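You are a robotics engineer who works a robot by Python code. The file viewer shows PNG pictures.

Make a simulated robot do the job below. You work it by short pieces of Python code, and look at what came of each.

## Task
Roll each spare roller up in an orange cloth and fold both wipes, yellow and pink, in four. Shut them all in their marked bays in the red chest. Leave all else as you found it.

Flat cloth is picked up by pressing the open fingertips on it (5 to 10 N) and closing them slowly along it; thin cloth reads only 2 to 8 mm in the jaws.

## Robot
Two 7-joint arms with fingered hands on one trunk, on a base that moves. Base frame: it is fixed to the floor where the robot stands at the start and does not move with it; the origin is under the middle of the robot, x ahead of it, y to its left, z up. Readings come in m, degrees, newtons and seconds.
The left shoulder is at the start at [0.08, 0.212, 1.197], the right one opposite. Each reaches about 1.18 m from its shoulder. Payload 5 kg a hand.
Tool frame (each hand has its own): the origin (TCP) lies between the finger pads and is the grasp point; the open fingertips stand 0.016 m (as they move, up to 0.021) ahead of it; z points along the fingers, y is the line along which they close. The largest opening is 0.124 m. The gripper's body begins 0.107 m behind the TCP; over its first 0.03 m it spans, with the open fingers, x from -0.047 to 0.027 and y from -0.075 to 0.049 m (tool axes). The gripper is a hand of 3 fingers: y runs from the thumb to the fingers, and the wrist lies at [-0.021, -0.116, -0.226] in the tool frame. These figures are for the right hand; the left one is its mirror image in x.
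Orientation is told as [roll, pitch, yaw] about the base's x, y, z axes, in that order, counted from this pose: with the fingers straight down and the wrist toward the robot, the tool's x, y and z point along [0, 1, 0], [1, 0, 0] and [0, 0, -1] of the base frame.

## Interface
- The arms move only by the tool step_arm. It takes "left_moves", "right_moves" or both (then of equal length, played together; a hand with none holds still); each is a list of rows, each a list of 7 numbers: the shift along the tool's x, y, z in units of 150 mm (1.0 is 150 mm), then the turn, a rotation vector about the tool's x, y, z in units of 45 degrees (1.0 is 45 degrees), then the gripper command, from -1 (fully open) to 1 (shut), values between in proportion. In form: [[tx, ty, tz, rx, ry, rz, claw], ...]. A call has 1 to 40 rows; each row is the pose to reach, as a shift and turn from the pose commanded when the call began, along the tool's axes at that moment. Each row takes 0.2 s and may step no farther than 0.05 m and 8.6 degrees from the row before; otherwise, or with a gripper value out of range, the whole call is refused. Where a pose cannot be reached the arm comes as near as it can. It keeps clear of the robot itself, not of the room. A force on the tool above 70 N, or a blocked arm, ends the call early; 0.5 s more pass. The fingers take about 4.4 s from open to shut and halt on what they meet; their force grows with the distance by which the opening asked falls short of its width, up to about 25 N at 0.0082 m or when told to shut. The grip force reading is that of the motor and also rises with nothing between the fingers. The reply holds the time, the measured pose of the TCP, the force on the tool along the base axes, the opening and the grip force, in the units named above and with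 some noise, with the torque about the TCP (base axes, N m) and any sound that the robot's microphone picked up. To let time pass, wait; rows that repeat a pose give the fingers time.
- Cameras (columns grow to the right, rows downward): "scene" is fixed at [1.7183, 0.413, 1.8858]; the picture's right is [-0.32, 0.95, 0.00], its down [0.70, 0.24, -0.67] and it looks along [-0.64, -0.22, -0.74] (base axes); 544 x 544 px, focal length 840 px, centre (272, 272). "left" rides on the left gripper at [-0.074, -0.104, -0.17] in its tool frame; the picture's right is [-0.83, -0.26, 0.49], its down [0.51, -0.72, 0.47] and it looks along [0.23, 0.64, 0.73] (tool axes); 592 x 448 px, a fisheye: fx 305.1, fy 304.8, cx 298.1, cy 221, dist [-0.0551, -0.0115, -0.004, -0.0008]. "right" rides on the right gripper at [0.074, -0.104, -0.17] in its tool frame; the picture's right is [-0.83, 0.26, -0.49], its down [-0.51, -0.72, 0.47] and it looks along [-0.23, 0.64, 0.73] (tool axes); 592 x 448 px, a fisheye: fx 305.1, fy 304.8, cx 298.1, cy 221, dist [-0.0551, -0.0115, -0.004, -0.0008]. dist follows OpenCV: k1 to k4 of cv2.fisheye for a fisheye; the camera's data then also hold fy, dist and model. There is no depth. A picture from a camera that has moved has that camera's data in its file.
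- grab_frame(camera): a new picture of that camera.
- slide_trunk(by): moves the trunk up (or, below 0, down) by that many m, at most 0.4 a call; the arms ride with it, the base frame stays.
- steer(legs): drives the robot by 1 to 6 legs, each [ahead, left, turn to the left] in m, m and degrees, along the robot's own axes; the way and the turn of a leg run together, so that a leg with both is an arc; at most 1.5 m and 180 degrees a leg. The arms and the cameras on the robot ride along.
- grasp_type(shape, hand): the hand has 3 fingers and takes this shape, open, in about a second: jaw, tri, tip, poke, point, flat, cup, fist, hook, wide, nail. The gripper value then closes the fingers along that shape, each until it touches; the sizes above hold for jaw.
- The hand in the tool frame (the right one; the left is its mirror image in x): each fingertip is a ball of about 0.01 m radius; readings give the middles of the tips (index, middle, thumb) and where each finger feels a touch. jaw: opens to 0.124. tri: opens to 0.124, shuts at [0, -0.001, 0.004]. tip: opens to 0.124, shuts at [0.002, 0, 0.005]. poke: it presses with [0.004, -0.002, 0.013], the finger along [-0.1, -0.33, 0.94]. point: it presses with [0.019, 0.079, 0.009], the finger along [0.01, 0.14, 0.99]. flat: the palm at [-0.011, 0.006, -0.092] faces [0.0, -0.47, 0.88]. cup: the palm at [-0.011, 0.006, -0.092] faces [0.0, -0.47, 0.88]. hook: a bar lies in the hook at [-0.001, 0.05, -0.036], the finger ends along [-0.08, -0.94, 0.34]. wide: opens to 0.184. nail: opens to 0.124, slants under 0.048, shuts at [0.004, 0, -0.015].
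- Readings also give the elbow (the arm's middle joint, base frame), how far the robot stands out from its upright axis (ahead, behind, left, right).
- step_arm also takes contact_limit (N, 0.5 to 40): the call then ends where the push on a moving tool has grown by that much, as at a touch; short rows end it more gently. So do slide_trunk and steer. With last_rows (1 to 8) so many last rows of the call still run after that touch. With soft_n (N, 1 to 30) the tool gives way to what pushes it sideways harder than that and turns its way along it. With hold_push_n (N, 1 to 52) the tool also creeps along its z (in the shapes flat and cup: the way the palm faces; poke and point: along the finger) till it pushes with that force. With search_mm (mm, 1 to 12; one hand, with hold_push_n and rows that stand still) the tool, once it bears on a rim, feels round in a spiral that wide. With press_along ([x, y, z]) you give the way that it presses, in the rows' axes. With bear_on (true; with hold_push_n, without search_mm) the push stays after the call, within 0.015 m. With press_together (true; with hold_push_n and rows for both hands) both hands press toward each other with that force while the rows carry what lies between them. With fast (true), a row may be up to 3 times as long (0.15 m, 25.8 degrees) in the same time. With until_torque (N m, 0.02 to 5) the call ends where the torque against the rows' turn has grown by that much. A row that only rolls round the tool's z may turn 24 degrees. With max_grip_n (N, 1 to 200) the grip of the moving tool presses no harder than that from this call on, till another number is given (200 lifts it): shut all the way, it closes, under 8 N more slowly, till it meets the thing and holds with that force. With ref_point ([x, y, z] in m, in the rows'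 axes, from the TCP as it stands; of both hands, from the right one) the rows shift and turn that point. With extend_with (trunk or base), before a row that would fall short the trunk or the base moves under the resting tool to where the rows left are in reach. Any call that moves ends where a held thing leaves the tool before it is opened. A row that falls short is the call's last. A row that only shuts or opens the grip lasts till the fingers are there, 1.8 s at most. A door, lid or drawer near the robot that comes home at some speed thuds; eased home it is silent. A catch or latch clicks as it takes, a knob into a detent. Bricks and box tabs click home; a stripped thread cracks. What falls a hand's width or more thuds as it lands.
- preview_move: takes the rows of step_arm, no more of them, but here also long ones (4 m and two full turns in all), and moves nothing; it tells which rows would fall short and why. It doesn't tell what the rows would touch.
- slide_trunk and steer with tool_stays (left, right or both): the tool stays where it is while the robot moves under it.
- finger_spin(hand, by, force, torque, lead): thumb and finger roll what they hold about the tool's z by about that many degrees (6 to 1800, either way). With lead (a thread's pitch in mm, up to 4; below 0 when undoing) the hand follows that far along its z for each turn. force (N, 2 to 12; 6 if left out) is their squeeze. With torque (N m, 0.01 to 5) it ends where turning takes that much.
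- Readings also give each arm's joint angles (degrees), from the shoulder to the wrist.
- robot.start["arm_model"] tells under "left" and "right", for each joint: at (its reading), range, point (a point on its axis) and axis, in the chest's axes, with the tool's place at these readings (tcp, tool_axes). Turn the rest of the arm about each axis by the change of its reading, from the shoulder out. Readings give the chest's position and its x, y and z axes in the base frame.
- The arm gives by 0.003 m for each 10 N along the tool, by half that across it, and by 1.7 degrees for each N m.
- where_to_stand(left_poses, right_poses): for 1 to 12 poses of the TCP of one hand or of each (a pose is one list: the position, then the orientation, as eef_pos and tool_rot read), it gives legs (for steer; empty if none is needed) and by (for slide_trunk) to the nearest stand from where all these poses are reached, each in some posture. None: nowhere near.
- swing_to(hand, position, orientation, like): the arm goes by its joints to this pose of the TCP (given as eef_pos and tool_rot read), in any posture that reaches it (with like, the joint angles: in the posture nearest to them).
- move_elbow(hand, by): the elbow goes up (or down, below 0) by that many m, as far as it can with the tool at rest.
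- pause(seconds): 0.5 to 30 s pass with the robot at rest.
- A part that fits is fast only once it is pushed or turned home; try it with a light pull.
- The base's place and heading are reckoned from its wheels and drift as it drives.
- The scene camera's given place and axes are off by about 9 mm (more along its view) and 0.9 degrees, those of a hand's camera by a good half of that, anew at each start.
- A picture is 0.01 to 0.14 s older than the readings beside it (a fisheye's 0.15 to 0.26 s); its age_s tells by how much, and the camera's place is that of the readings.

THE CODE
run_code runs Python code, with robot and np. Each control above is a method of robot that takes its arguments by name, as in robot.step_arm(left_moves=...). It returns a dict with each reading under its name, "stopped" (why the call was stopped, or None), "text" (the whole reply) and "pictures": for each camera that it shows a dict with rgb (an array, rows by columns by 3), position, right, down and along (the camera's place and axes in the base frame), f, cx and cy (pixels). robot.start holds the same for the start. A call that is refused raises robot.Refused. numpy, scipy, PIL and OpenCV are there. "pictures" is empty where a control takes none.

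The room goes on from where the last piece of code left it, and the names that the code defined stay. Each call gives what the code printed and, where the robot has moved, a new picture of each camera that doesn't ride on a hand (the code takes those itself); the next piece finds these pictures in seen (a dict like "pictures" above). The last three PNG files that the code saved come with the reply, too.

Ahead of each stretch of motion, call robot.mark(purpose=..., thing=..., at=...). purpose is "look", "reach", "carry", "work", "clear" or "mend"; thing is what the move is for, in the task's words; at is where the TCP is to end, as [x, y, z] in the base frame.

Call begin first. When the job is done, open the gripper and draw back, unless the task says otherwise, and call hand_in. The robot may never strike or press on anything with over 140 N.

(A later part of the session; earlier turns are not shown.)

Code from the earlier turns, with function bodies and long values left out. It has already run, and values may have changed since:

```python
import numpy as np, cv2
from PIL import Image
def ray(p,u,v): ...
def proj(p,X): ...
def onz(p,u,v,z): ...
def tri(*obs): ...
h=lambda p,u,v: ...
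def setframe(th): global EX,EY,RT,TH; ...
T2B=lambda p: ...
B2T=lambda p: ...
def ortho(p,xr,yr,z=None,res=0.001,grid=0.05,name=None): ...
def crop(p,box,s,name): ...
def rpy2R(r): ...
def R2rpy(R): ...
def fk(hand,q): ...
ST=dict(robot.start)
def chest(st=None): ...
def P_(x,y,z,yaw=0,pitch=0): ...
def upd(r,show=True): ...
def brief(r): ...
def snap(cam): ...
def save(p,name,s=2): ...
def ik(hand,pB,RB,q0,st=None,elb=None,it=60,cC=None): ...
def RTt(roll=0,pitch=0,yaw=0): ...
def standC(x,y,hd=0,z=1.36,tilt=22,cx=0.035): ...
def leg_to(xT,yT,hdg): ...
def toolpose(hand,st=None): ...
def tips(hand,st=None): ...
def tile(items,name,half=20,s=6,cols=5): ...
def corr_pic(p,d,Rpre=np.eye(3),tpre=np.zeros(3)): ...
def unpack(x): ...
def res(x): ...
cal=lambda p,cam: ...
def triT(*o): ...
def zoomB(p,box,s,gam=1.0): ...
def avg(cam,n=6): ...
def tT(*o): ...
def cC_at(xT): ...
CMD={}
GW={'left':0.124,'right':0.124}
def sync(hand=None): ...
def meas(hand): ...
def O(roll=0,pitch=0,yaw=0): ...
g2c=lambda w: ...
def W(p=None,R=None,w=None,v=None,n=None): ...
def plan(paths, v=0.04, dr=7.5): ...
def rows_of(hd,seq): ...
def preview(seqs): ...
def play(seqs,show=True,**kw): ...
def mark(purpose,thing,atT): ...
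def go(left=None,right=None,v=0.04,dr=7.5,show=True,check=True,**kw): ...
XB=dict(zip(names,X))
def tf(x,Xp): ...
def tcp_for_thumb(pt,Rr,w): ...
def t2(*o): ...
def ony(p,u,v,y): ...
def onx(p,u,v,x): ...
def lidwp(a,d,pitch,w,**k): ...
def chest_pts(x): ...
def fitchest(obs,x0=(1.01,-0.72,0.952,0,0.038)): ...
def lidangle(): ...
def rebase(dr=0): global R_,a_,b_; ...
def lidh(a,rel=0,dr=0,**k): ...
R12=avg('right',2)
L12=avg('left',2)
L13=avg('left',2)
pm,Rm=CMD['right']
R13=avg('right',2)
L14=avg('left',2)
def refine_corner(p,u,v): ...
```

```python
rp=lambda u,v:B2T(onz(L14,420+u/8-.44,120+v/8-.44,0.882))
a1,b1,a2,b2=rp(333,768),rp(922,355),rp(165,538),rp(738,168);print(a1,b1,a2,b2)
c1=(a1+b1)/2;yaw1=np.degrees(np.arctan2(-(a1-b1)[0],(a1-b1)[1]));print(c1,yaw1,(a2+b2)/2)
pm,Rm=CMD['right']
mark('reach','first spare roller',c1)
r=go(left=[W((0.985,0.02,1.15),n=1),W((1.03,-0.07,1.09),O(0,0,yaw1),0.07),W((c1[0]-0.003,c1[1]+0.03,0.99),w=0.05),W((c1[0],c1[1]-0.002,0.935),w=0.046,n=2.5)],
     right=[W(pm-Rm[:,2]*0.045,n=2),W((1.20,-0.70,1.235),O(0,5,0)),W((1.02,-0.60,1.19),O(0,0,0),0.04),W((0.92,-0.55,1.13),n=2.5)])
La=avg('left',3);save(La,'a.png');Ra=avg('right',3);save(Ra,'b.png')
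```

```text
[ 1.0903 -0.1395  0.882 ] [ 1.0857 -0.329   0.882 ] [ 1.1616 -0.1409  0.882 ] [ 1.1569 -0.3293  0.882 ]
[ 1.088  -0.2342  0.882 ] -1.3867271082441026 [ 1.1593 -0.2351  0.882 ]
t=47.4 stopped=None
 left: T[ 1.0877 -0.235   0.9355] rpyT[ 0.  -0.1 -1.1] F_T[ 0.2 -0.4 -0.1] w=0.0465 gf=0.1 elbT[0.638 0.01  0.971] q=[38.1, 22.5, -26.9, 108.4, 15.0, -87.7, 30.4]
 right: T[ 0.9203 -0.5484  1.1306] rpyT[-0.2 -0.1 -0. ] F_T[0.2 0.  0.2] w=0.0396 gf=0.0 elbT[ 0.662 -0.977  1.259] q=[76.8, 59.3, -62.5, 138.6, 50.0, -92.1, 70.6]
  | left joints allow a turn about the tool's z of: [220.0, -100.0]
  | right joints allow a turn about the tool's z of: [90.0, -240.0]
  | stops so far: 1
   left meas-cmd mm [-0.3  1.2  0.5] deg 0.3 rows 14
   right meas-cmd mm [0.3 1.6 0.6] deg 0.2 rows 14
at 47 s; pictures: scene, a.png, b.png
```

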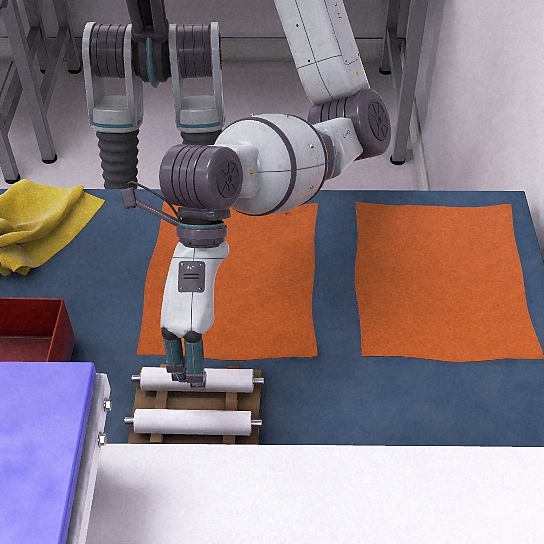

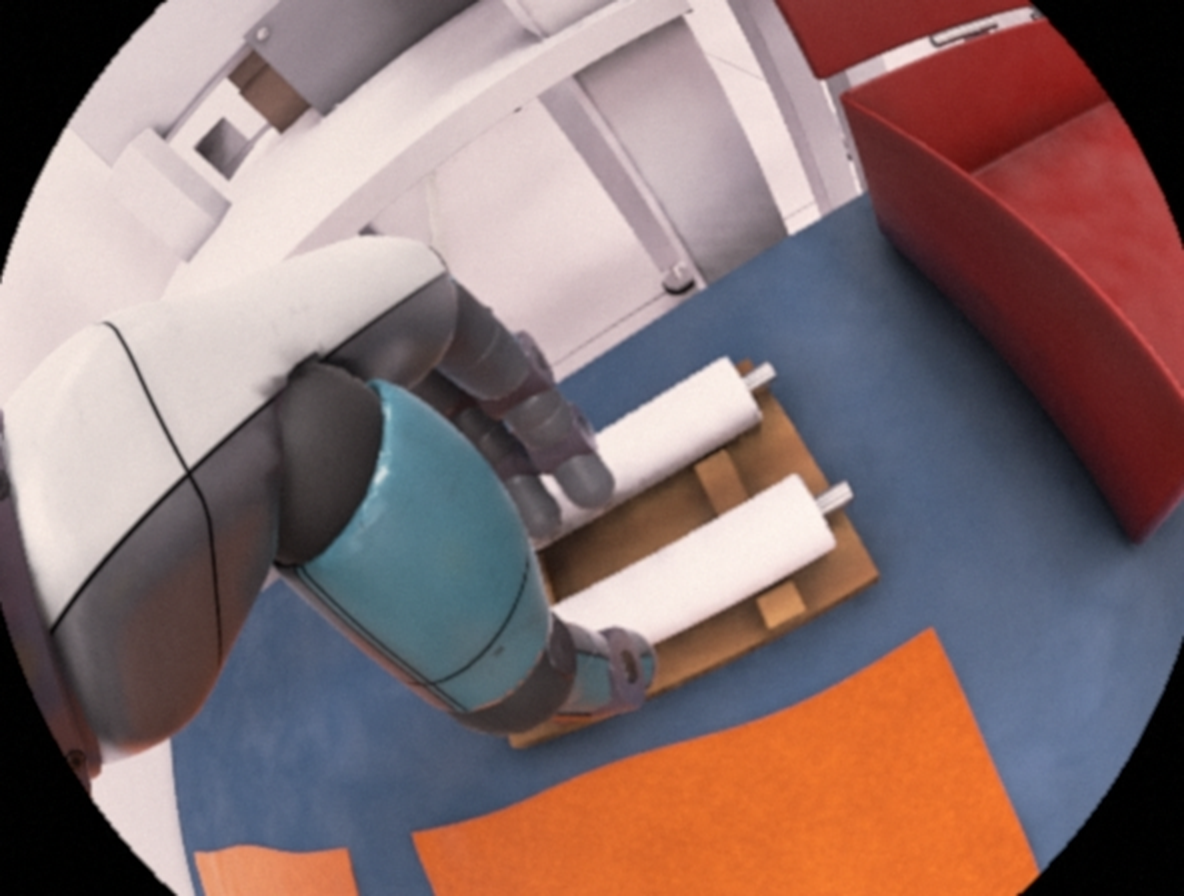

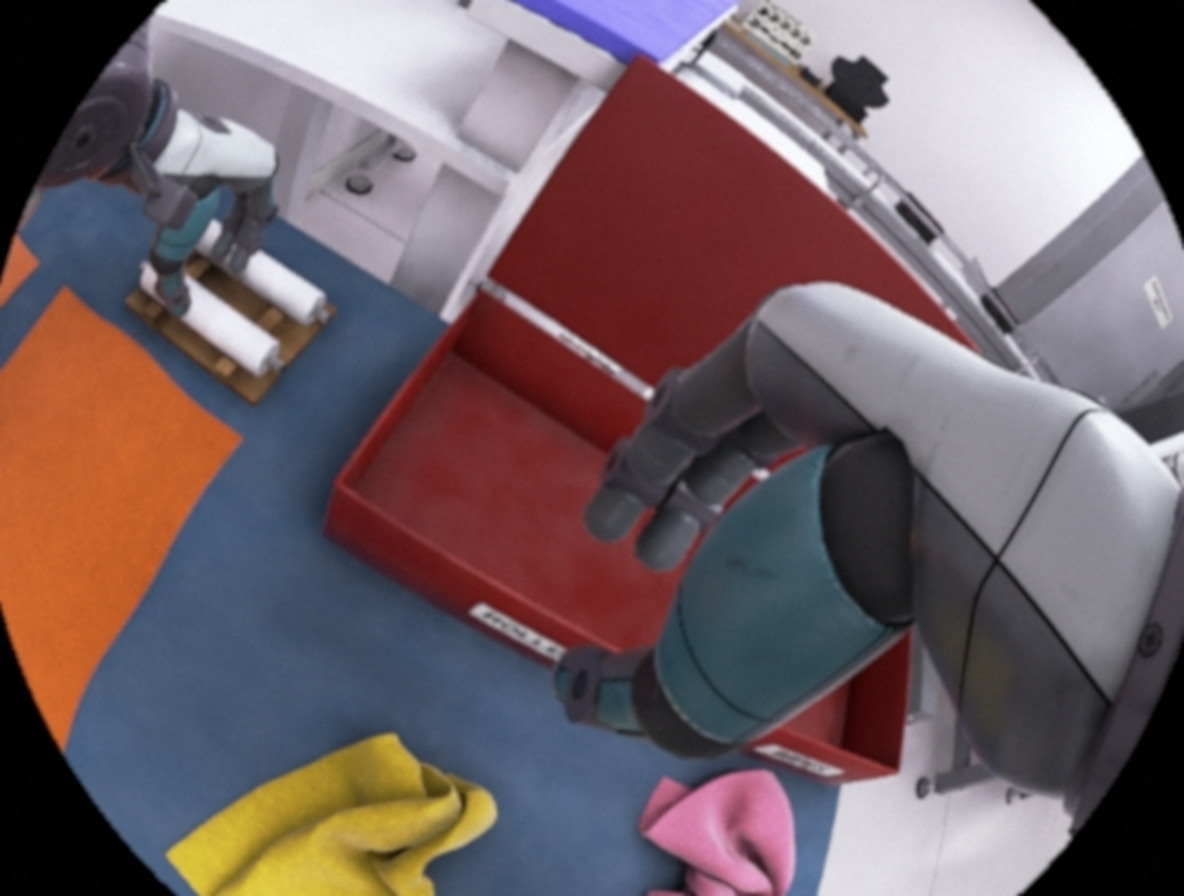

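```python
print(t2((La,847,490),(L14,2*(420+922/8-.44)+.5,2*(120+355/8-.44)+.5)),B2T(onz(La,847/2-.25,490/2-.25,0.882)),B2T(onz(La,770/2-.25,371/2-.25,0.882)))
print('c1FR',t2((La,934,627),(L14,1108,390)),'c1FL',t2((La,412,833),(L14,879,555)))
mark('reach','first spare roller',c1)
r=upd(robot.move_elbow(hand='left',by=0.08))
```

```text
(array([ 1.0829, -0.3251,  0.8876]), [0.0, 0.0]) [ 1.0855 -0.3256  0.882 ] [ 1.1565 -0.3267  0.882 ]
c1FR (array([ 1.0229, -0.3307,  0.8574]), [0.0004, 0.0004]) c1FL (array([ 1.0274, -0.0545,  0.861 ]), [0.0004, 0.0004])
t=48.7 stopped=None
 left: T[ 1.0876 -0.2352  0.935 ] rpyT[ 0.1  0.  -1.4] F_T[ 0.3 -0.1  0.1] w=0.0465 gf=0.1 elbT[0.673 0.095 1.047] q=[48.2, 35.0, -44.2, 108.4, 24.4, -82.1, 45.7]
 right: T[ 0.9204 -0.5484  1.1304] rpyT[-0.2  0.1  0. ] F_T[ 0.3 -0.1  0. ] w=0.0396 gf=0.1 elbT[ 0.663 -0.977  1.259] q=[76.8, 59.3, -62.4, 138.5, 50.2, -92.1, 70.5]
  | stops so far: 1
at 49 s; pictures: scene
```

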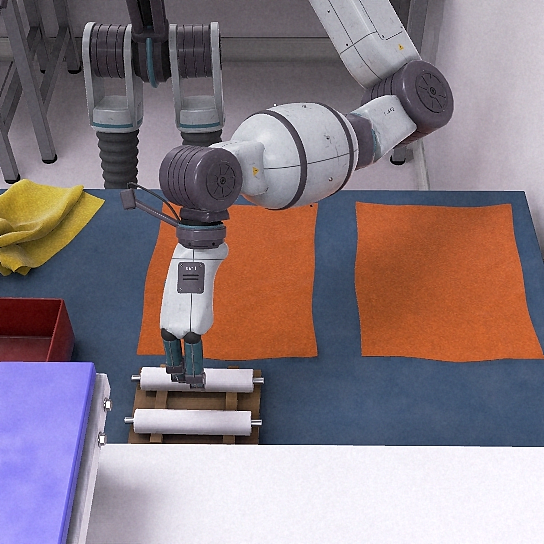

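```python
Rr1=O(0,0,-1.4)
r=go(left=[W((1.087,-0.234,0.886),Rr1,0.046,n=3),W(w=0.02,n=1),W(w=0.0,n=1),W(n=1)],max_grip_n=15)
print(ST['left_fingertips'])
if 0.025<ST['left_grip_width']<0.04 and not r['stopped']:
    mark('carry','first spare roller',(0.81,-0.19,0.875))
    r=go(left=[W((1.087,-0.234,0.92),n=2),W((1.04,-0.215,0.96),O(0,0,0),n=2)])
    r=upd(robot.steer(legs=[[-0.145,0,0]]));print(B2T(ST['chest position']),ST['robot x, y, heading']);sync()
    La=avg('left',3);save(La,'a.png');Ra=avg('right',3);save(Ra,'b.png');Sa=avg('scene',3)
```

```text
t=51.0 stopped=None
 left: T[ 1.0874 -0.2325  0.8859] rpyT[ 0.1 -0.1 -1.4] F_T[ 1.7 -0.1  0.1] w=0.0321 gf=15.5 elbT[0.658 0.095 1.035] q=[45.6, 35.0, -45.7, 105.5, 22.0, -77.0, 46.2]
 right: T[ 0.9206 -0.5483  1.1303] rpyT[-0.2  0.1  0. ] F_T[0.  0.  0.1] w=0.0396 gf=0.0 elbT[ 0.663 -0.977  1.259] q=[76.8, 59.3, -62.4, 138.5, 50.2, -92.1, 70.5]
  | left_mean force: [1.18, 0.33, 0.01]
  | left_touch: [[-0.0089, 0.017, 0.0053], [0.0148, 0.0169, 0.0061], [-0.0003, -0.0144, 0.0037]]
  | right_mean force: [0.08, 0.03, 0.08]
  | left joints allow a turn about the tool's z of: [220.0, -60.0]
  | stops so far: 1
   left meas-cmd mm [ 0.4  1.5 -0.1] deg 0.1 rows 6
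[[-0.009, 0.0237, 0.005], [0.0156, 0.0241, 0.0033], [-0.0008, -0.0236, 0.0021]]
t=53.0 stopped=None
 left: T[ 1.0385 -0.214   0.9593] rpyT[ 0.  -0.1 -0.2] F_T[ 0.3  0.  -2.9] w=0.0306 gf=14.8 elbT[0.646 0.13  1.056] q=[45.6, 39.9, -42.5, 117.4, 25.7, -85.9, 49.1]
 right: T[ 0.921  -0.5484  1.1301] rpyT[-0.2  0.2 -0. ] F_T[0.  0.1 0. ] w=0.0396 gf=0.0 elbT[ 0.663 -0.977  1.259] q=[76.8, 59.3, -62.4, 138.5, 50.2, -92.1, 70.5]
  | left_touch: [[-0.0081, 0.016, 0.0056], [0.0164, 0.0162, 0.0061], [-0.0007, -0.0161, 0.005]]
  | left joints allow a turn about the tool's z of: [230.0, -40.0]
  | stops so far: 1
   left meas-cmd mm [-1.5  1.  -0.7] deg 0.2 rows 4
t=55.0 stopped=None
 left: T[ 0.8994 -0.2163  0.9588] rpyT[-0.  -0.1 -0.4] F_T[ 0.  -0.2 -2.8] w=0.0306 gf=14.5 elbT[0.508 0.129 1.056] q=[45.6, 39.9, -42.5, 117.3, 25.7, -85.8, 49.1]
 right: T[ 0.7801 -0.5506  1.1297] rpyT[-0.2  0.2 -0.2] F_T[0.3 0.1 0.1] w=0.0396 gf=0.0 elbT[ 0.52  -0.978  1.259] q=[76.8, 59.3, -62.4, 138.5, 50.2, -92.1, 70.5]
  | left_touch: [[-0.0072, 0.016, 0.0065], [0.0163, 0.0168, 0.006], [-0.0005, -0.0167, 0.0038]]
  | stops so far: 1
[ 0.252  -0.3694  1.3633] [0.3459, -0.2805, 16.3]
at 55 s; pictures: scene, a.png, b.png
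```

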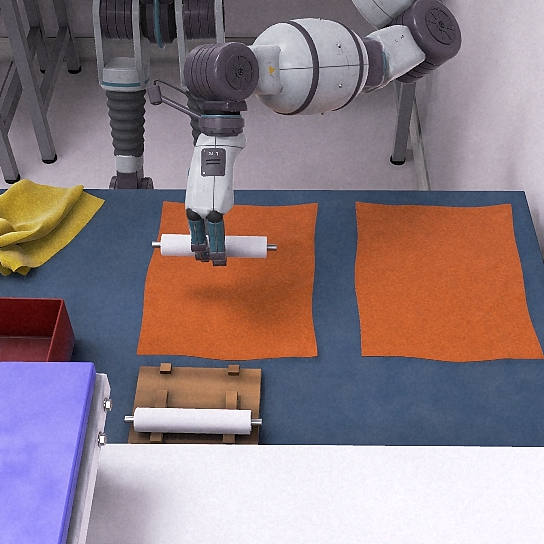

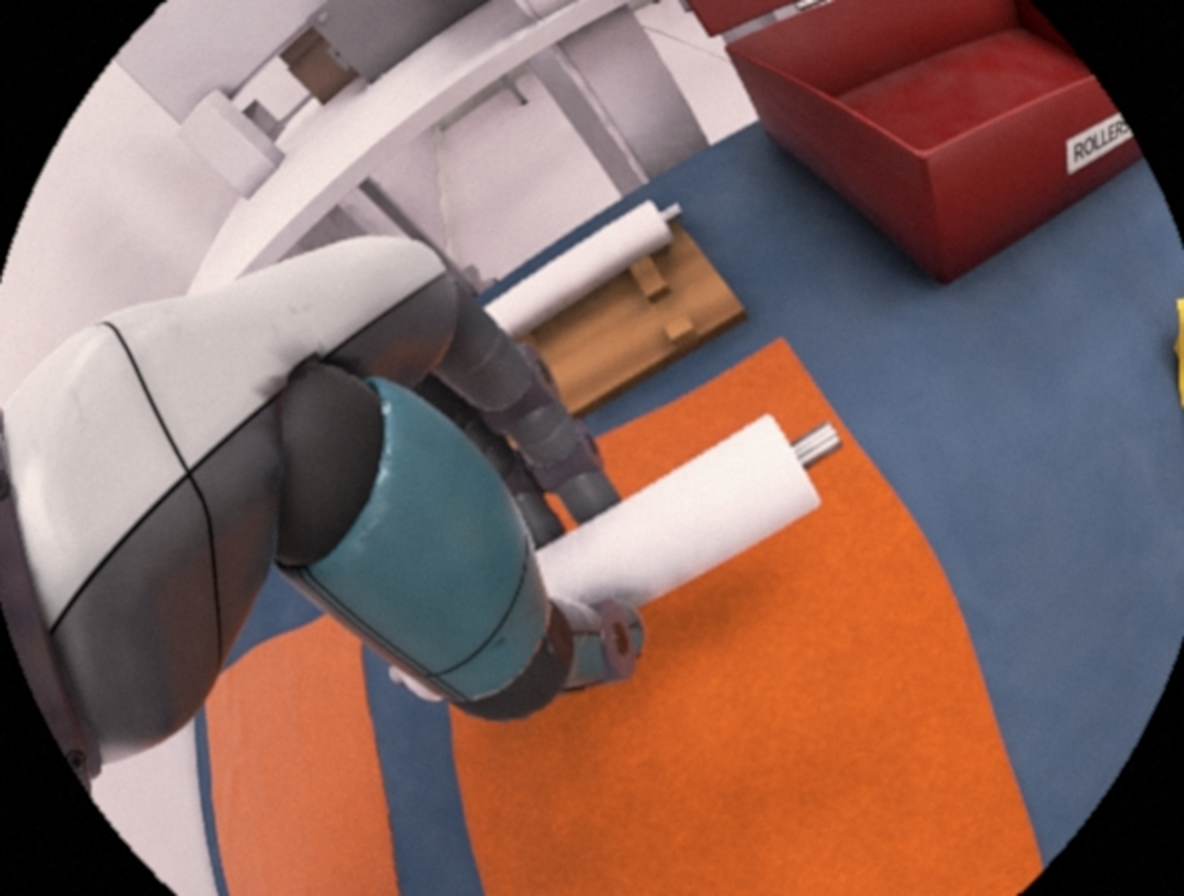

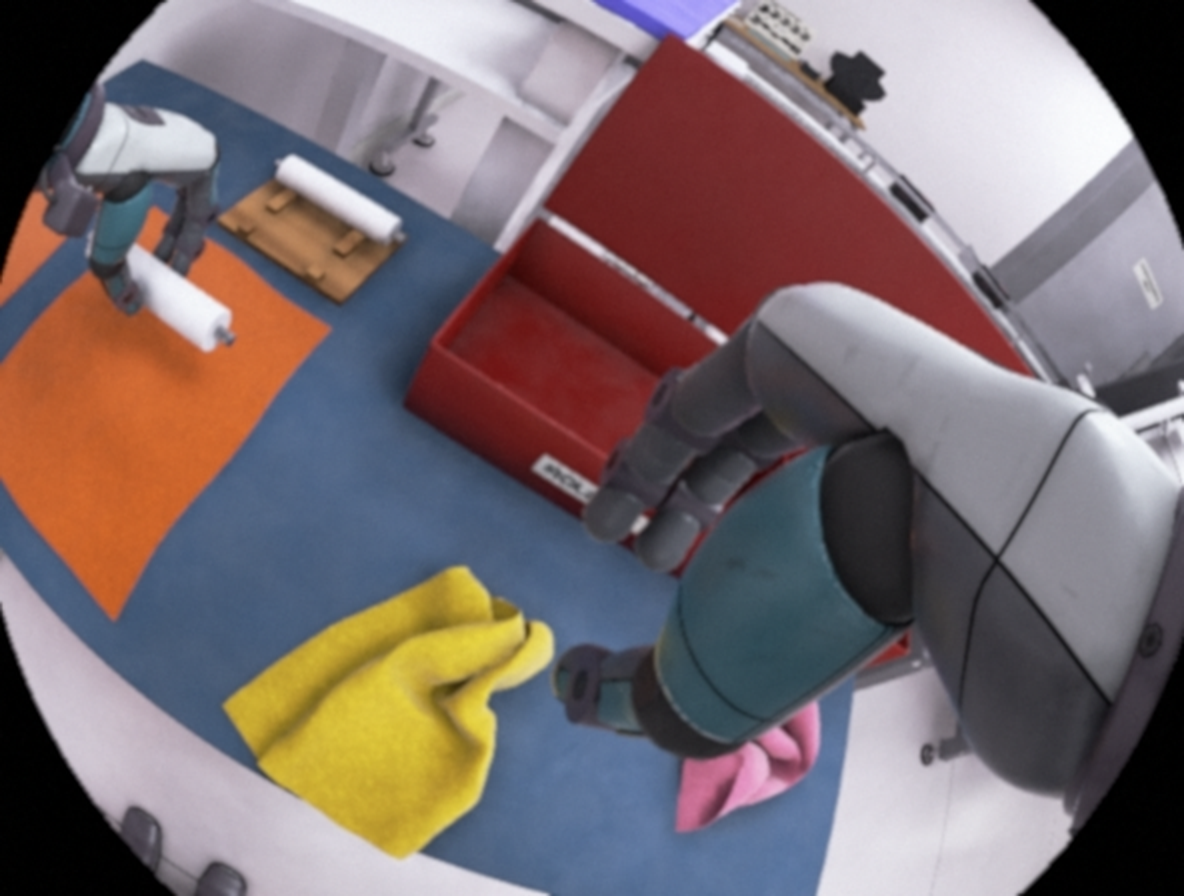

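```python
for p,k,u,v in [(La,'c1FR',781,336),(Ra,'c1FR',331,329),(Ra,'c1NR',115,620),(Ra,'yel',222,706),(Ra,'c1FL',155,206)]:
    print(k,[B2T(onz(p,u/2-.25,v/2-.25,z)-XB[k])[:2] for z in(0.856,0.850)])
Image.fromarray(zoomB(Sa,(140,200,290,290),8)).save('a.png')
pl,Rl_=meas('left')
print('roller end in left cam',B2T(onz(La,835/2-.25,434/2-.25,pl[2]-0.005)),pl)
for i,t in enumerate(tips('left')):print(proj(Sa,t),proj(Ra,t)*2+.5)
print('scene roller',B2T(onz(Sa,152,244,pl[2]-0.005)),B2T(onz(Sa,277,247,pl[2]-0.005)))
print(tT((Sa,152,244),(Ra,232/2-.25,341/2-.25)),tT((Sa,152,244),(La,835/2-.25,434/2-.25)))
```

```text
c1FR [array([-0.0035, -0.0013]), array([ 0.0016, -0.0023])]
c1FR [array([-0.0096, -0.0068]), array([-0.0051, -0.0049])]
c1NR [array([-0.0027, -0.0039]), array([-0.0026, -0.0018])]
yel [array([-0.0043, -0.0026]), array([-0.0042, -0.002 ])]
c1FL [array([-0.0036, -0.0078]), array([ 0.0011, -0.0022])]
roller end in left cam [ 0.8944 -0.3088  0.9538] [ 0.8994 -0.2163  0.9588]
[204.9472 259.0514] [180.7902 260.7161]
[220.2461 259.4427] [164.5876 246.6628]
[212.1531 236.3969] [135.1541 292.7687]
scene roller [ 0.8913 -0.3078  0.9538] [ 0.8964 -0.1146  0.9538]
(array([ 0.8909, -0.3096,  0.9523]), [0.0018, 0.0018]) (array([ 0.8932, -0.3079,  0.9558]), [0.0005, 0.0005])
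at 55 s; pictures: a.png
```

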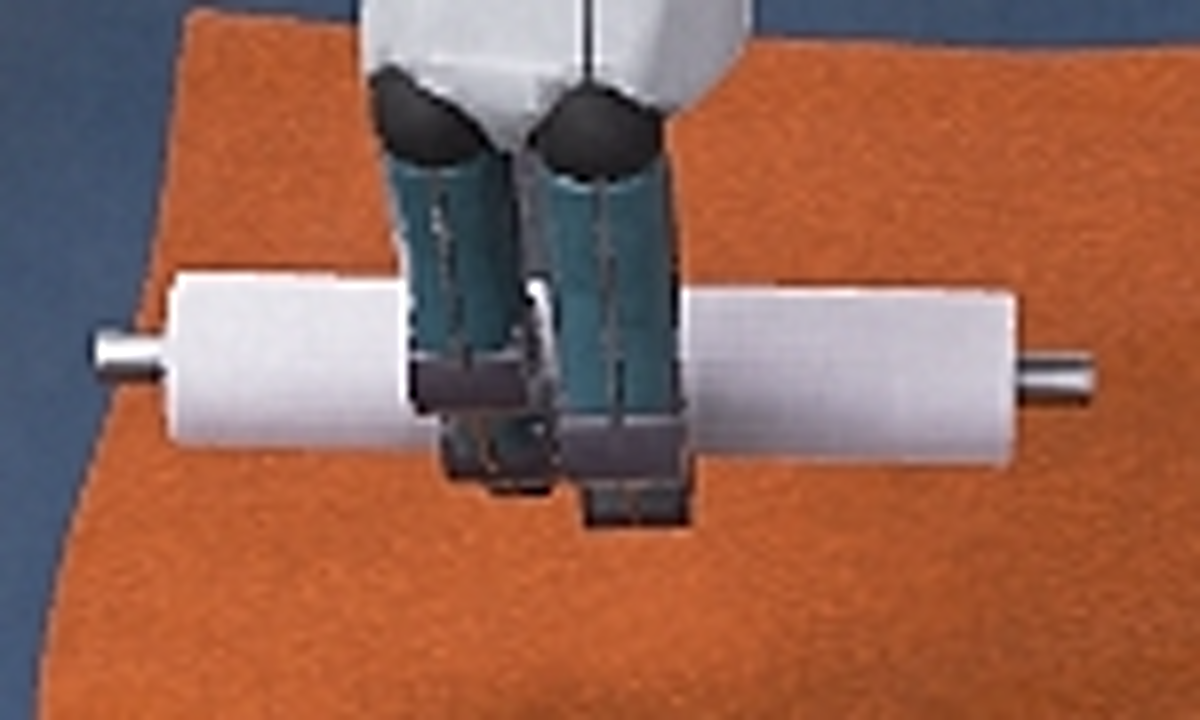

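```python
mark('carry','first spare roller',(0.812,-0.194,0.878))
r=go(left=[W((0.83,-0.197,0.925),O(0,0,1.0)),W((0.812,-0.194,0.888),n=2)],right=[W((0.76,-0.52,1.07),O(0,0,0)),W((0.745,-0.48,1.03),w=0.042)])
r=go(left=[W((0.812,-0.194,0.868),v=0.004)],contact_limit=2.5)
print(ST['left_fingertips'])
```

```text
t=56.9 stopped=None
 left: T[ 0.8128 -0.194   0.8894] rpyT[-0.  -0.1  0.8] F_T[ 0.  -0.3 -2.6] w=0.0306 gf=14.9 elbT[0.425 0.168 1.043] q=[32.9, 46.0, -42.6, 124.9, 18.6, -80.9, 55.0]
 right: T[ 0.7445 -0.4792  1.0306] rpyT[-0.2  0.1 -0.2] F_T[ 0.2 -0.1  0.1] w=0.0426 gf=0.0 elbT[ 0.55  -0.931  1.189] q=[68.8, 50.5, -71.6, 140.1, 33.8, -95.0, 79.1]
  | left_touch: [[-0.008, 0.0165, 0.0061], [0.0159, 0.016, 0.0057], [0.0, -0.0161, 0.0037]]
  | left joints allow a turn about the tool's z of: [240.0, -40.0]
  | right joints allow a turn about the tool's z of: [80.0, -260.0]
  | stops so far: 1
   left meas-cmd mm [ 0.8 -0.   1.4] deg 0.2 rows 4
   right meas-cmd mm [-0.5  0.8  0.6] deg 0.3 rows 4
t=58.4 stopped=stopped in row 5 (left hand): the force on the tool changed by as much as was asked; the commanded pose now lies on the row's line, as far along as the tool got
 left: T[ 0.813  -0.1941  0.8765] rpyT[-0.  -0.1  0.8] F_T[-0.1 -0.2 -1.5] w=0.0309 gf=15.0 elbT[0.423 0.168 1.041] q=[32.6, 46.1, -43.6, 123.9, 17.8, -79.5, 55.5]
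 right: T[ 0.7447 -0.4792  1.0304] rpyT[-0.2  0.2 -0.2] F_T[0.  0.1 0. ] w=0.0426 gf=0.1 elbT[ 0.55  -0.931  1.188] q=[68.8, 50.5, -71.5, 140.1, 33.8, -95.0, 79.1]
  | left_touch: [[-0.0077, 0.0158, 0.0064], [0.0159, 0.0163, 0.0062], [0.0006, -0.0161, 0.0041]]
  | left joints allow a turn about the tool's z of: [240.0, -50.0]
  | stops so far: 1
  | stopped in row 5 (left hand): the force on the tool changed by as much as was asked; the commanded pose now lies on the row's line, as far along as the tool got
   left meas-cmd mm [0. 0. 0.] deg 0.0 rows 5
[[-0.0075, 0.0228, 0.0051], [0.0159, 0.0241, 0.0042], [0.0004, -0.0243, 0.0043]]
at 58 s; pictures: scene
```

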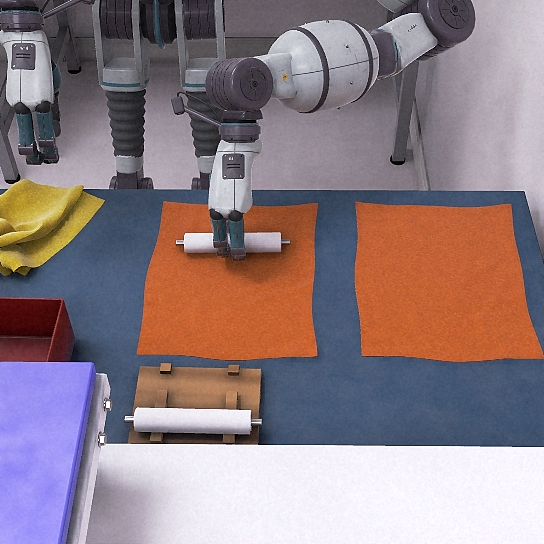

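```python
mark('reach','near edge of the first orange cloth',(0.738,-0.084,0.872))
r=go(left=[W(w=0.042,n=1),W(n=1)],show=False)
PL=np.array([0.738,-0.084,0.885]);PR=np.array([0.733,-0.284,0.882])
r=go(left=[W((0.812,-0.194,0.915),n=2),W((0.775,-0.12,0.925),O(0,0,0),n=2.5),W(PL+[0,0,0.015],n=2),W(PL,n=2)],
     right=[W(n=2),W((0.738,-0.40,0.97),n=2.5),W(PR+[0,-0.015,0.025],n=2),W(PR,n=2)])
La=avg('left',2);save(La,'a.png');Ra=avg('right',2);save(Ra,'b.png');Sa=avg('scene',2)
```

```text
t=62.4 stopped=None
 left: T[ 0.7372 -0.0835  0.8855] rpyT[0.1 0.2 0.2] F_T[ 0.4 -0.1  0.1] w=0.0405 gf=0.0 elbT[0.331 0.269 1.148] q=[19.1, 65.6, -35.2, 132.4, 22.9, -67.2, 59.7]
 right: T[ 0.7329 -0.283   0.8818] rpyT[-0.2  0.2 -0.2] F_T[0.2 0.  0.2] w=0.0426 gf=0.0 elbT[ 0.612 -0.745  1.064] q=[61.0, 23.9, -85.0, 121.8, 14.3, -98.8, 87.3]
  | left joints allow a turn about the tool's z of: [240.0, -60.0]
  | right joints allow a turn about the tool's z of: [20.0, -270.0]
  | stops so far: 1
   left meas-cmd mm [-0.8  0.5  0.5] deg 0.3 rows 10
   right meas-cmd mm [-0.1  1.  -0.2] deg 0.3 rows 10
at 62 s; pictures: scene, a.png, b.png
```

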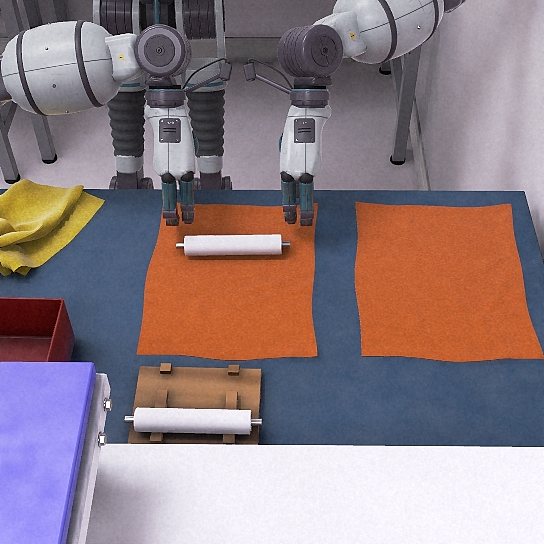

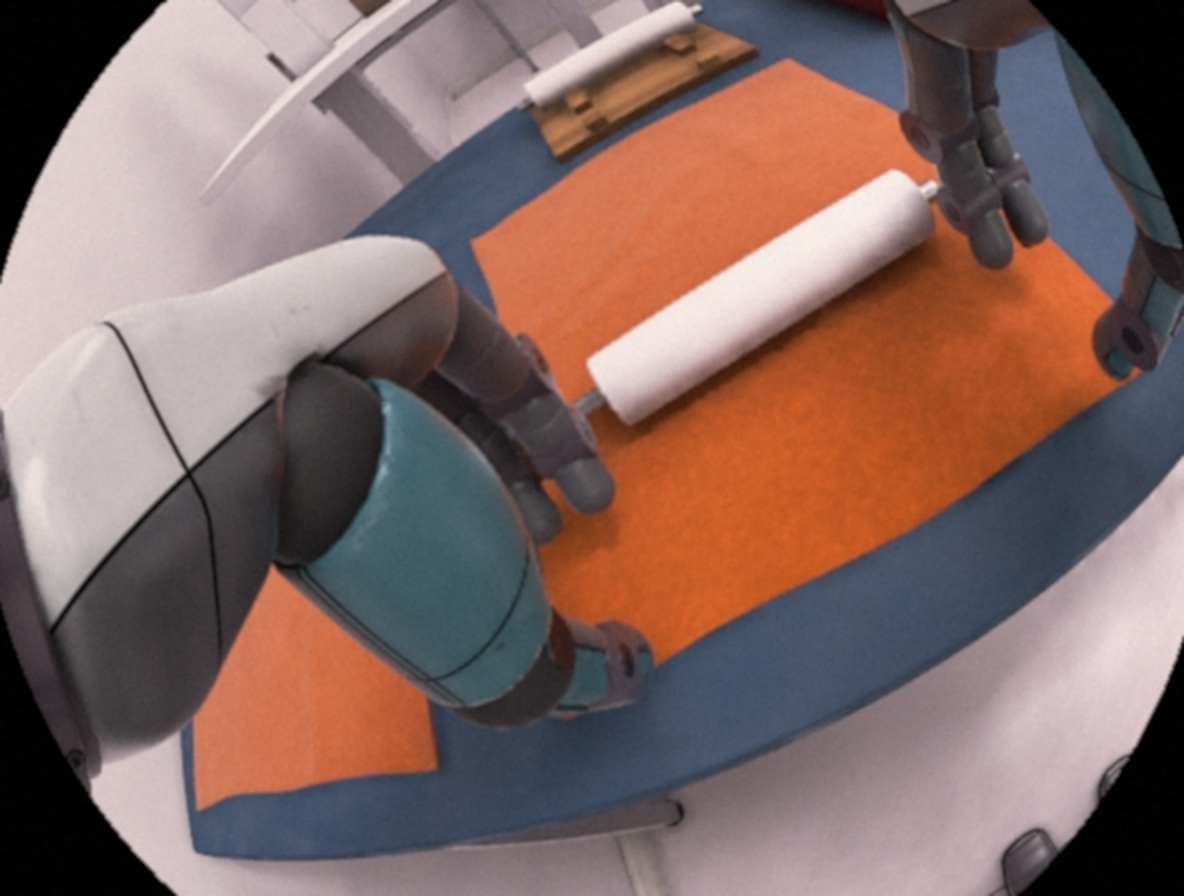

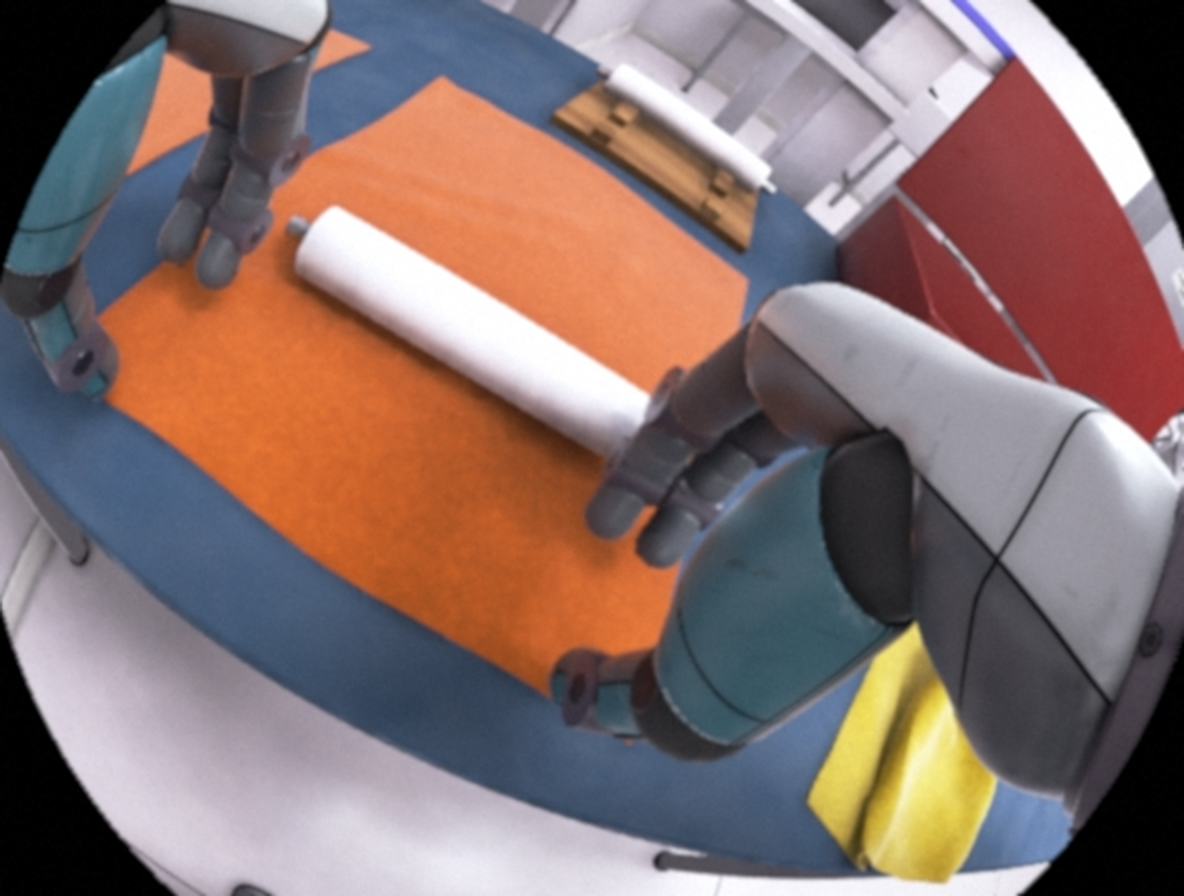

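```python
r=upd(robot.move_elbow(hand='left',by=-0.13))
ZH={'left':0.8555,'right':0.850}
def orth2(p,xr,yr,z,res=0.0005,marks=(),grid=0.02):
    im=ortho(p,xr,yr,z=z,res=res,grid=grid)
    for m in marks:
        cv2.circle(im,(int((yr[1]-m[1])/res),int((xr[1]-m[0])/res)),4,(0,255,255),1)
    return im
mk=list(B2T(tips('left')))+list(B2T(tips('right')))
Image.fromarray(np.vstack([orth2(La,(0.66,0.86),(-0.36,-0.02),ZH['left'],marks=mk),orth2(Ra,(0.66,0.86),(-0.36,-0.02),ZH['right'],marks=mk),orth2(Sa,(0.66,0.86),(-0.36,-0.02),0.856,marks=mk)])).save('a.png')
print(np.array(mk))
print(t2((La,1000,248),(Ra,609,517)),t2((La,585,487),(Ra,217,266)))
```

```text
t=64.0 stopped=None
 left: T[ 0.7374 -0.0834  0.8853] rpyT[0.1 0.1 0.1] F_T[ 0.1 -0.4 -0.3] w=0.0405 gf=0.1 elbT[0.265 0.185 1.023] q=[4.4, 46.7, -11.6, 132.4, 22.0, -75.4, 38.2]
 right: T[ 0.733  -0.2833  0.882 ] rpyT[-0.1  0.2 -0.2] F_T[ 0.3 -0.1 -0.1] w=0.0426 gf=0.1 elbT[ 0.612 -0.745  1.064] q=[61.1, 23.9, -84.9, 121.9, 14.3, -98.8, 87.3]
  | stops so far: 1
[[ 0.7675 -0.0917  0.8803]
 [ 0.7676 -0.0676  0.88  ]
 [ 0.7058 -0.0826  0.881 ]
 [ 0.7634 -0.2742  0.8767]
 [ 0.7642 -0.298   0.8774]
 [ 0.701  -0.2829  0.8792]]
(array([ 0.7579, -0.2738,  0.8828]), [0.001, 0.001]) (array([ 0.781 , -0.0822,  0.8582]), [0.0027, 0.0027])
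at 64 s; pictures: scene, a.png
```

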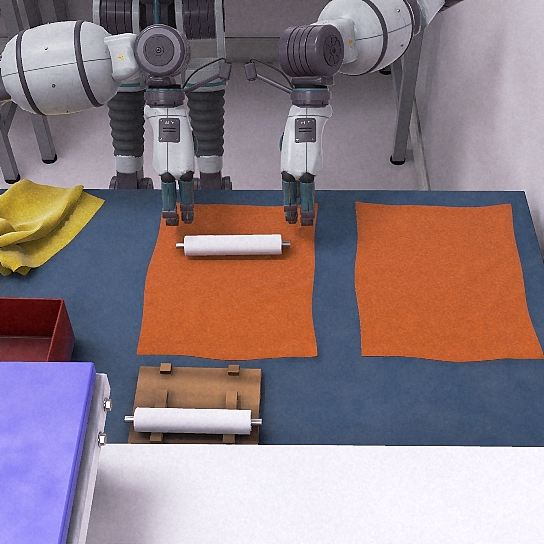

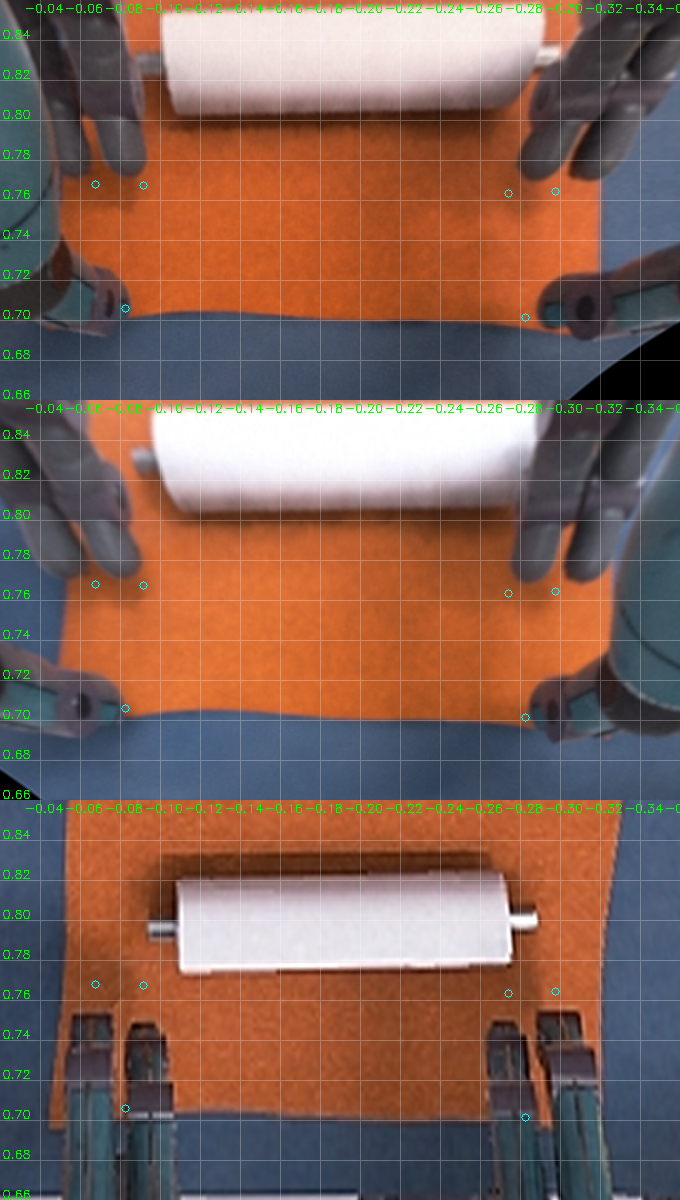

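```python
def pinch(hands,push=6,grip=18,keep='fingers',n=9,show=True,pre=4):
    seqs={}
    for hd in hands:
        p,Rr=CMD[hd];w=GW[hd];sh={'fingers':1,'thumb':-1,'mid':0}[keep if isinstance(keep,str) else keep[hd]]*(w-0.004)/2
        yv=Rr[:,1].copy();yv[2]=0;yv/=np.linalg.norm(yv)
        s=[(p,Rr,w)]*pre+[(p+yv*sh*f,Rr,w*(1-f)) for f in np.linspace(0,1,n+1)[1:]]
        seqs[hd]=s+[s[-1]]*3
    return play(seqs,show,hold_push_n=push,max_grip_n=grip)
mark('work','near edge of the first orange cloth',(0.76,-0.084,0.87))
r=go(left=[W((0.742,-0.084,0.873),n=2)],right=[W((0.737,-0.284,0.868),n=2)],show=False)
r=pinch(['left','right'])
print(ST['left_fingertips'],ST['right_fingertips'])
La=avg('left',2);save(La,'a.png');Ra=avg('right',2);save(Ra,'b.png')
```

```text
t=68.7 stopped=None
 left: T[ 0.7593 -0.0845  0.8665] rpyT[-0.   0.1  0.1] F_T[-1.1 -0.9  6.5] w=0.0042 gf=17.8 elbT[0.279 0.174 1.012] q=[7.0, 45.0, -13.6, 128.2, 21.4, -73.8, 36.8]
 right: T[ 0.755  -0.2831  0.8635] rpyT[ 0.1  0.  -0.2] F_T[-1.1  0.3  6.3] w=0.0063 gf=18.4 elbT[ 0.612 -0.746  1.064] q=[61.0, 24.1, -85.0, 118.2, 14.1, -94.9, 86.4]
  | left_mean force: [-1.23, -1.39, 7.49]
  | right_mean force: [-0.83, 0.22, 6.19]
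  | left joints allow a turn about the tool's z of: [240.0, -50.0]
  | right joints allow a turn about the tool's z of: [30.0, -260.0]
  | stops so far: 1
   left meas-cmd mm [0. 0. 0.] deg 0.0 rows 16
   right meas-cmd mm [0. 0. 0.] deg 0.0 rows 16
[[-0.0096, 0.0081, 0.0038], [0.0146, 0.008, 0.0023], [-0.0009, -0.0038, 0.0012]] [[0.0098, 0.0091, 0.0032], [-0.0152, 0.0072, 0.0029], [0.0, -0.0032, 0.0001]]
at 69 s; pictures: scene, a.png, b.png
```

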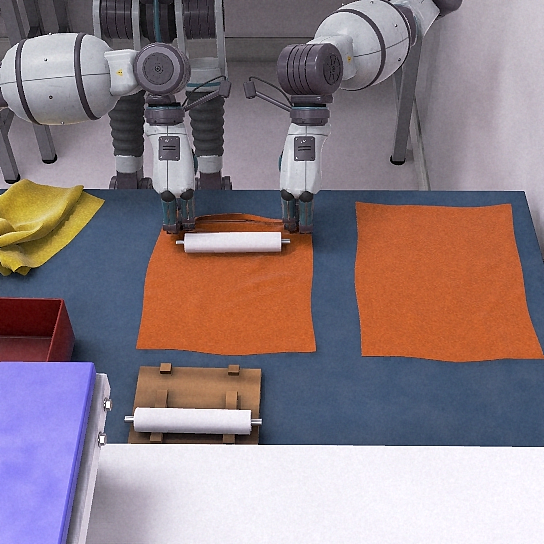

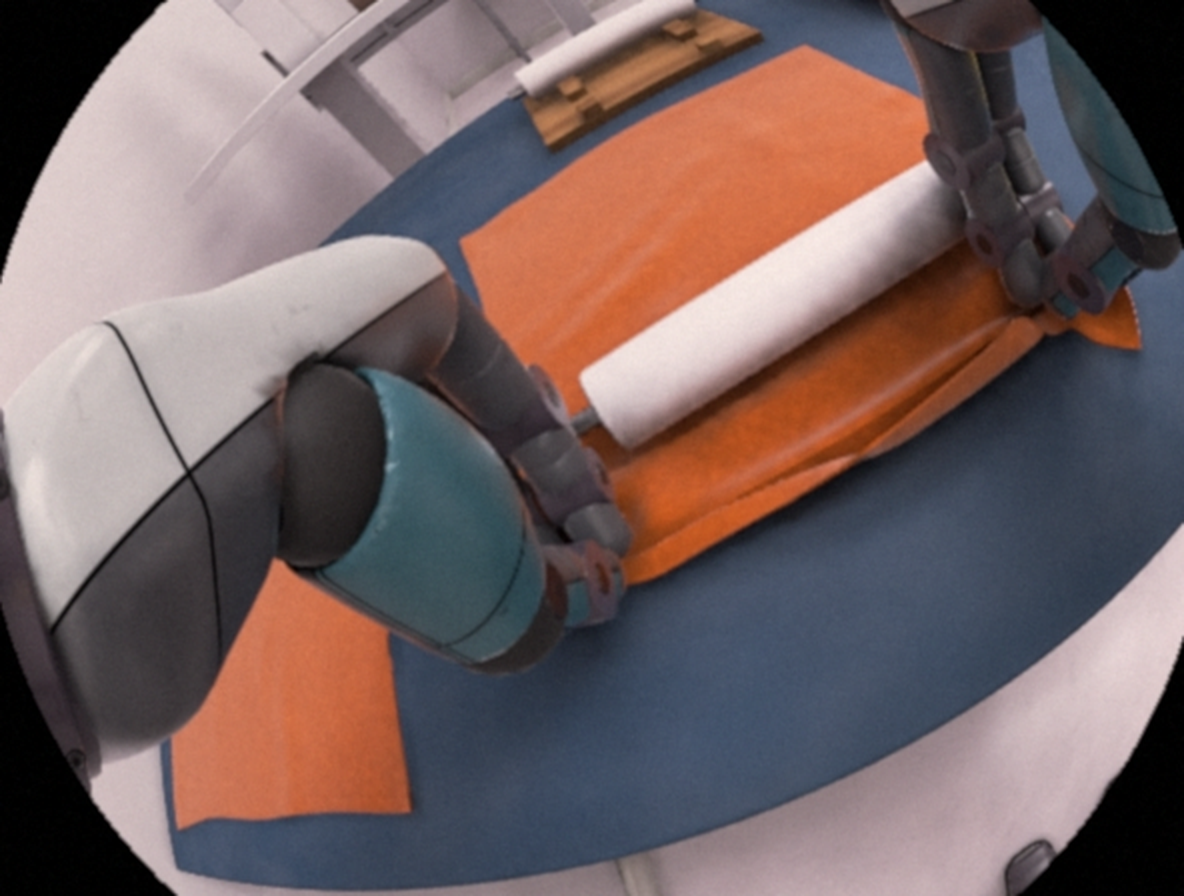

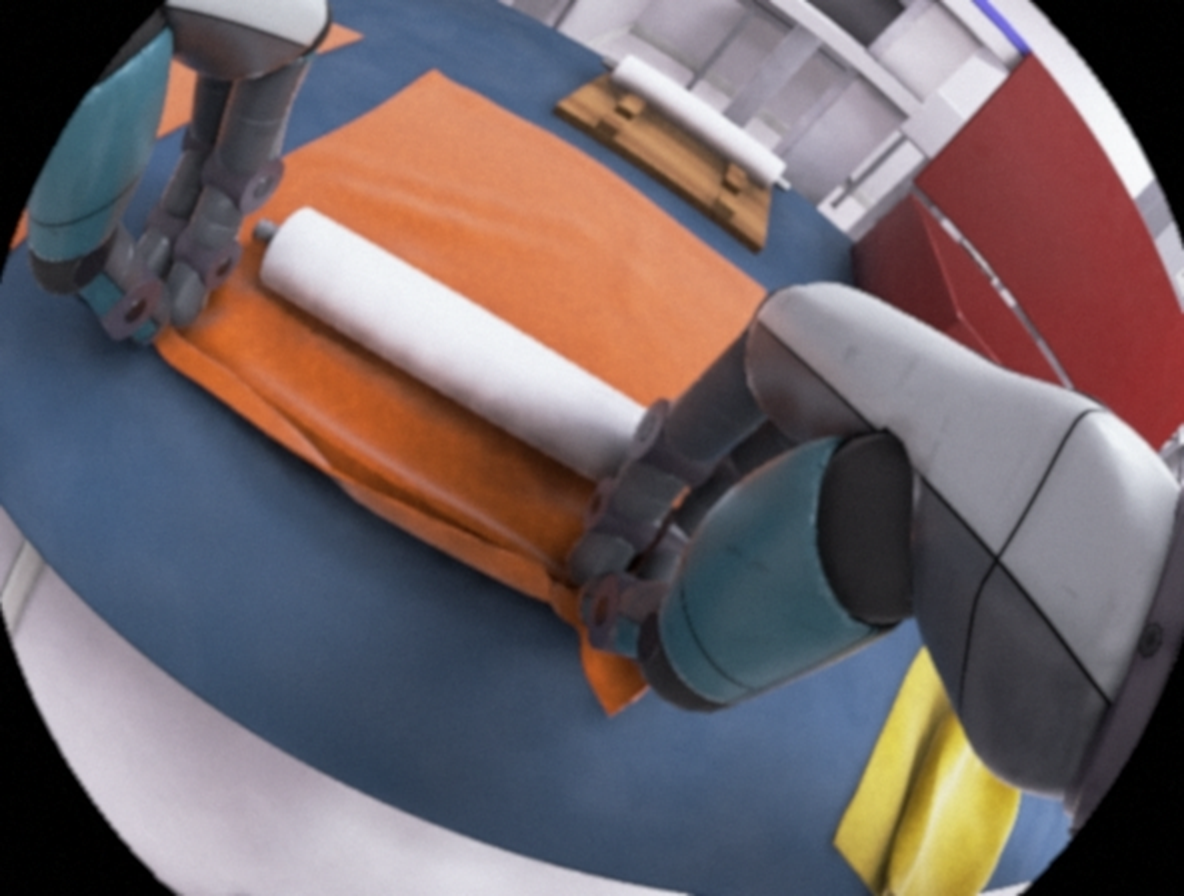

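```python
def both(seq,yl,yr,dz=-0.003,**k):
    Lw=[W((x,yl,z),O(0,p,0),w,n=n) for x,z,p,w,n in seq];Rw=[W((x-0.002,yr,z+dz),O(0,p,0),w,n=n) for x,z,p,w,n in seq]
    return go(left=Lw,right=Rw,**k)
mark('work','near edge of the first orange cloth',(0.85,-0.084,0.912))
r=both([(0.762,0.89,0,None,2),(0.782,0.918,5,None,2.5),(0.815,0.922,14,None,2.5),(0.85,0.914,22,None,2.5)],-0.0845,-0.283)
def look(n=2):
    global La,Ra,Sa
    La=avg('left',n);Ra=avg('right',n);Sa=avg('scene',n);save(La,'a.png');save(Ra,'b.png')
look()
```

```text
t=70.0 stopped=stopped in row 4 (left hand): the held thing left the tool; the commanded pose is now the measured one
 left: T[ 0.7719 -0.0836  0.9057] rpyT[0.1 2.7 0.2] F_T[ 0.  -0.2  0.4] w=0.0 gf=8.2 elbT[0.315 0.178 1.018] q=[12.9, 45.6, -13.6, 128.9, 26.8, -81.1, 36.1]
 right: T[ 0.7696 -0.2835  0.9028] rpyT[-0.1  2.7 -0.2] F_T[ 0.2  0.1 -0.2] w=0.0051 gf=17.9 elbT[ 0.627 -0.743  1.082] q=[63.8, 23.6, -81.3, 118.6, 21.0, -97.2, 84.0]
  | left joints allow a turn about the tool's z of: [230.0, -50.0]
  | right joints allow a turn about the tool's z of: [80.0, -260.0]
  | stops so far: 1
  | stopped in row 4 (left hand): the held thing left the tool; the commanded pose is now the measured one
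   left meas-cmd mm [0. 0. 0.] deg 0.0 rows 10
   right meas-cmd mm [0. 0. 0.] deg 0.0 rows 10
at 70 s; pictures: scene, a.png, b.png
```

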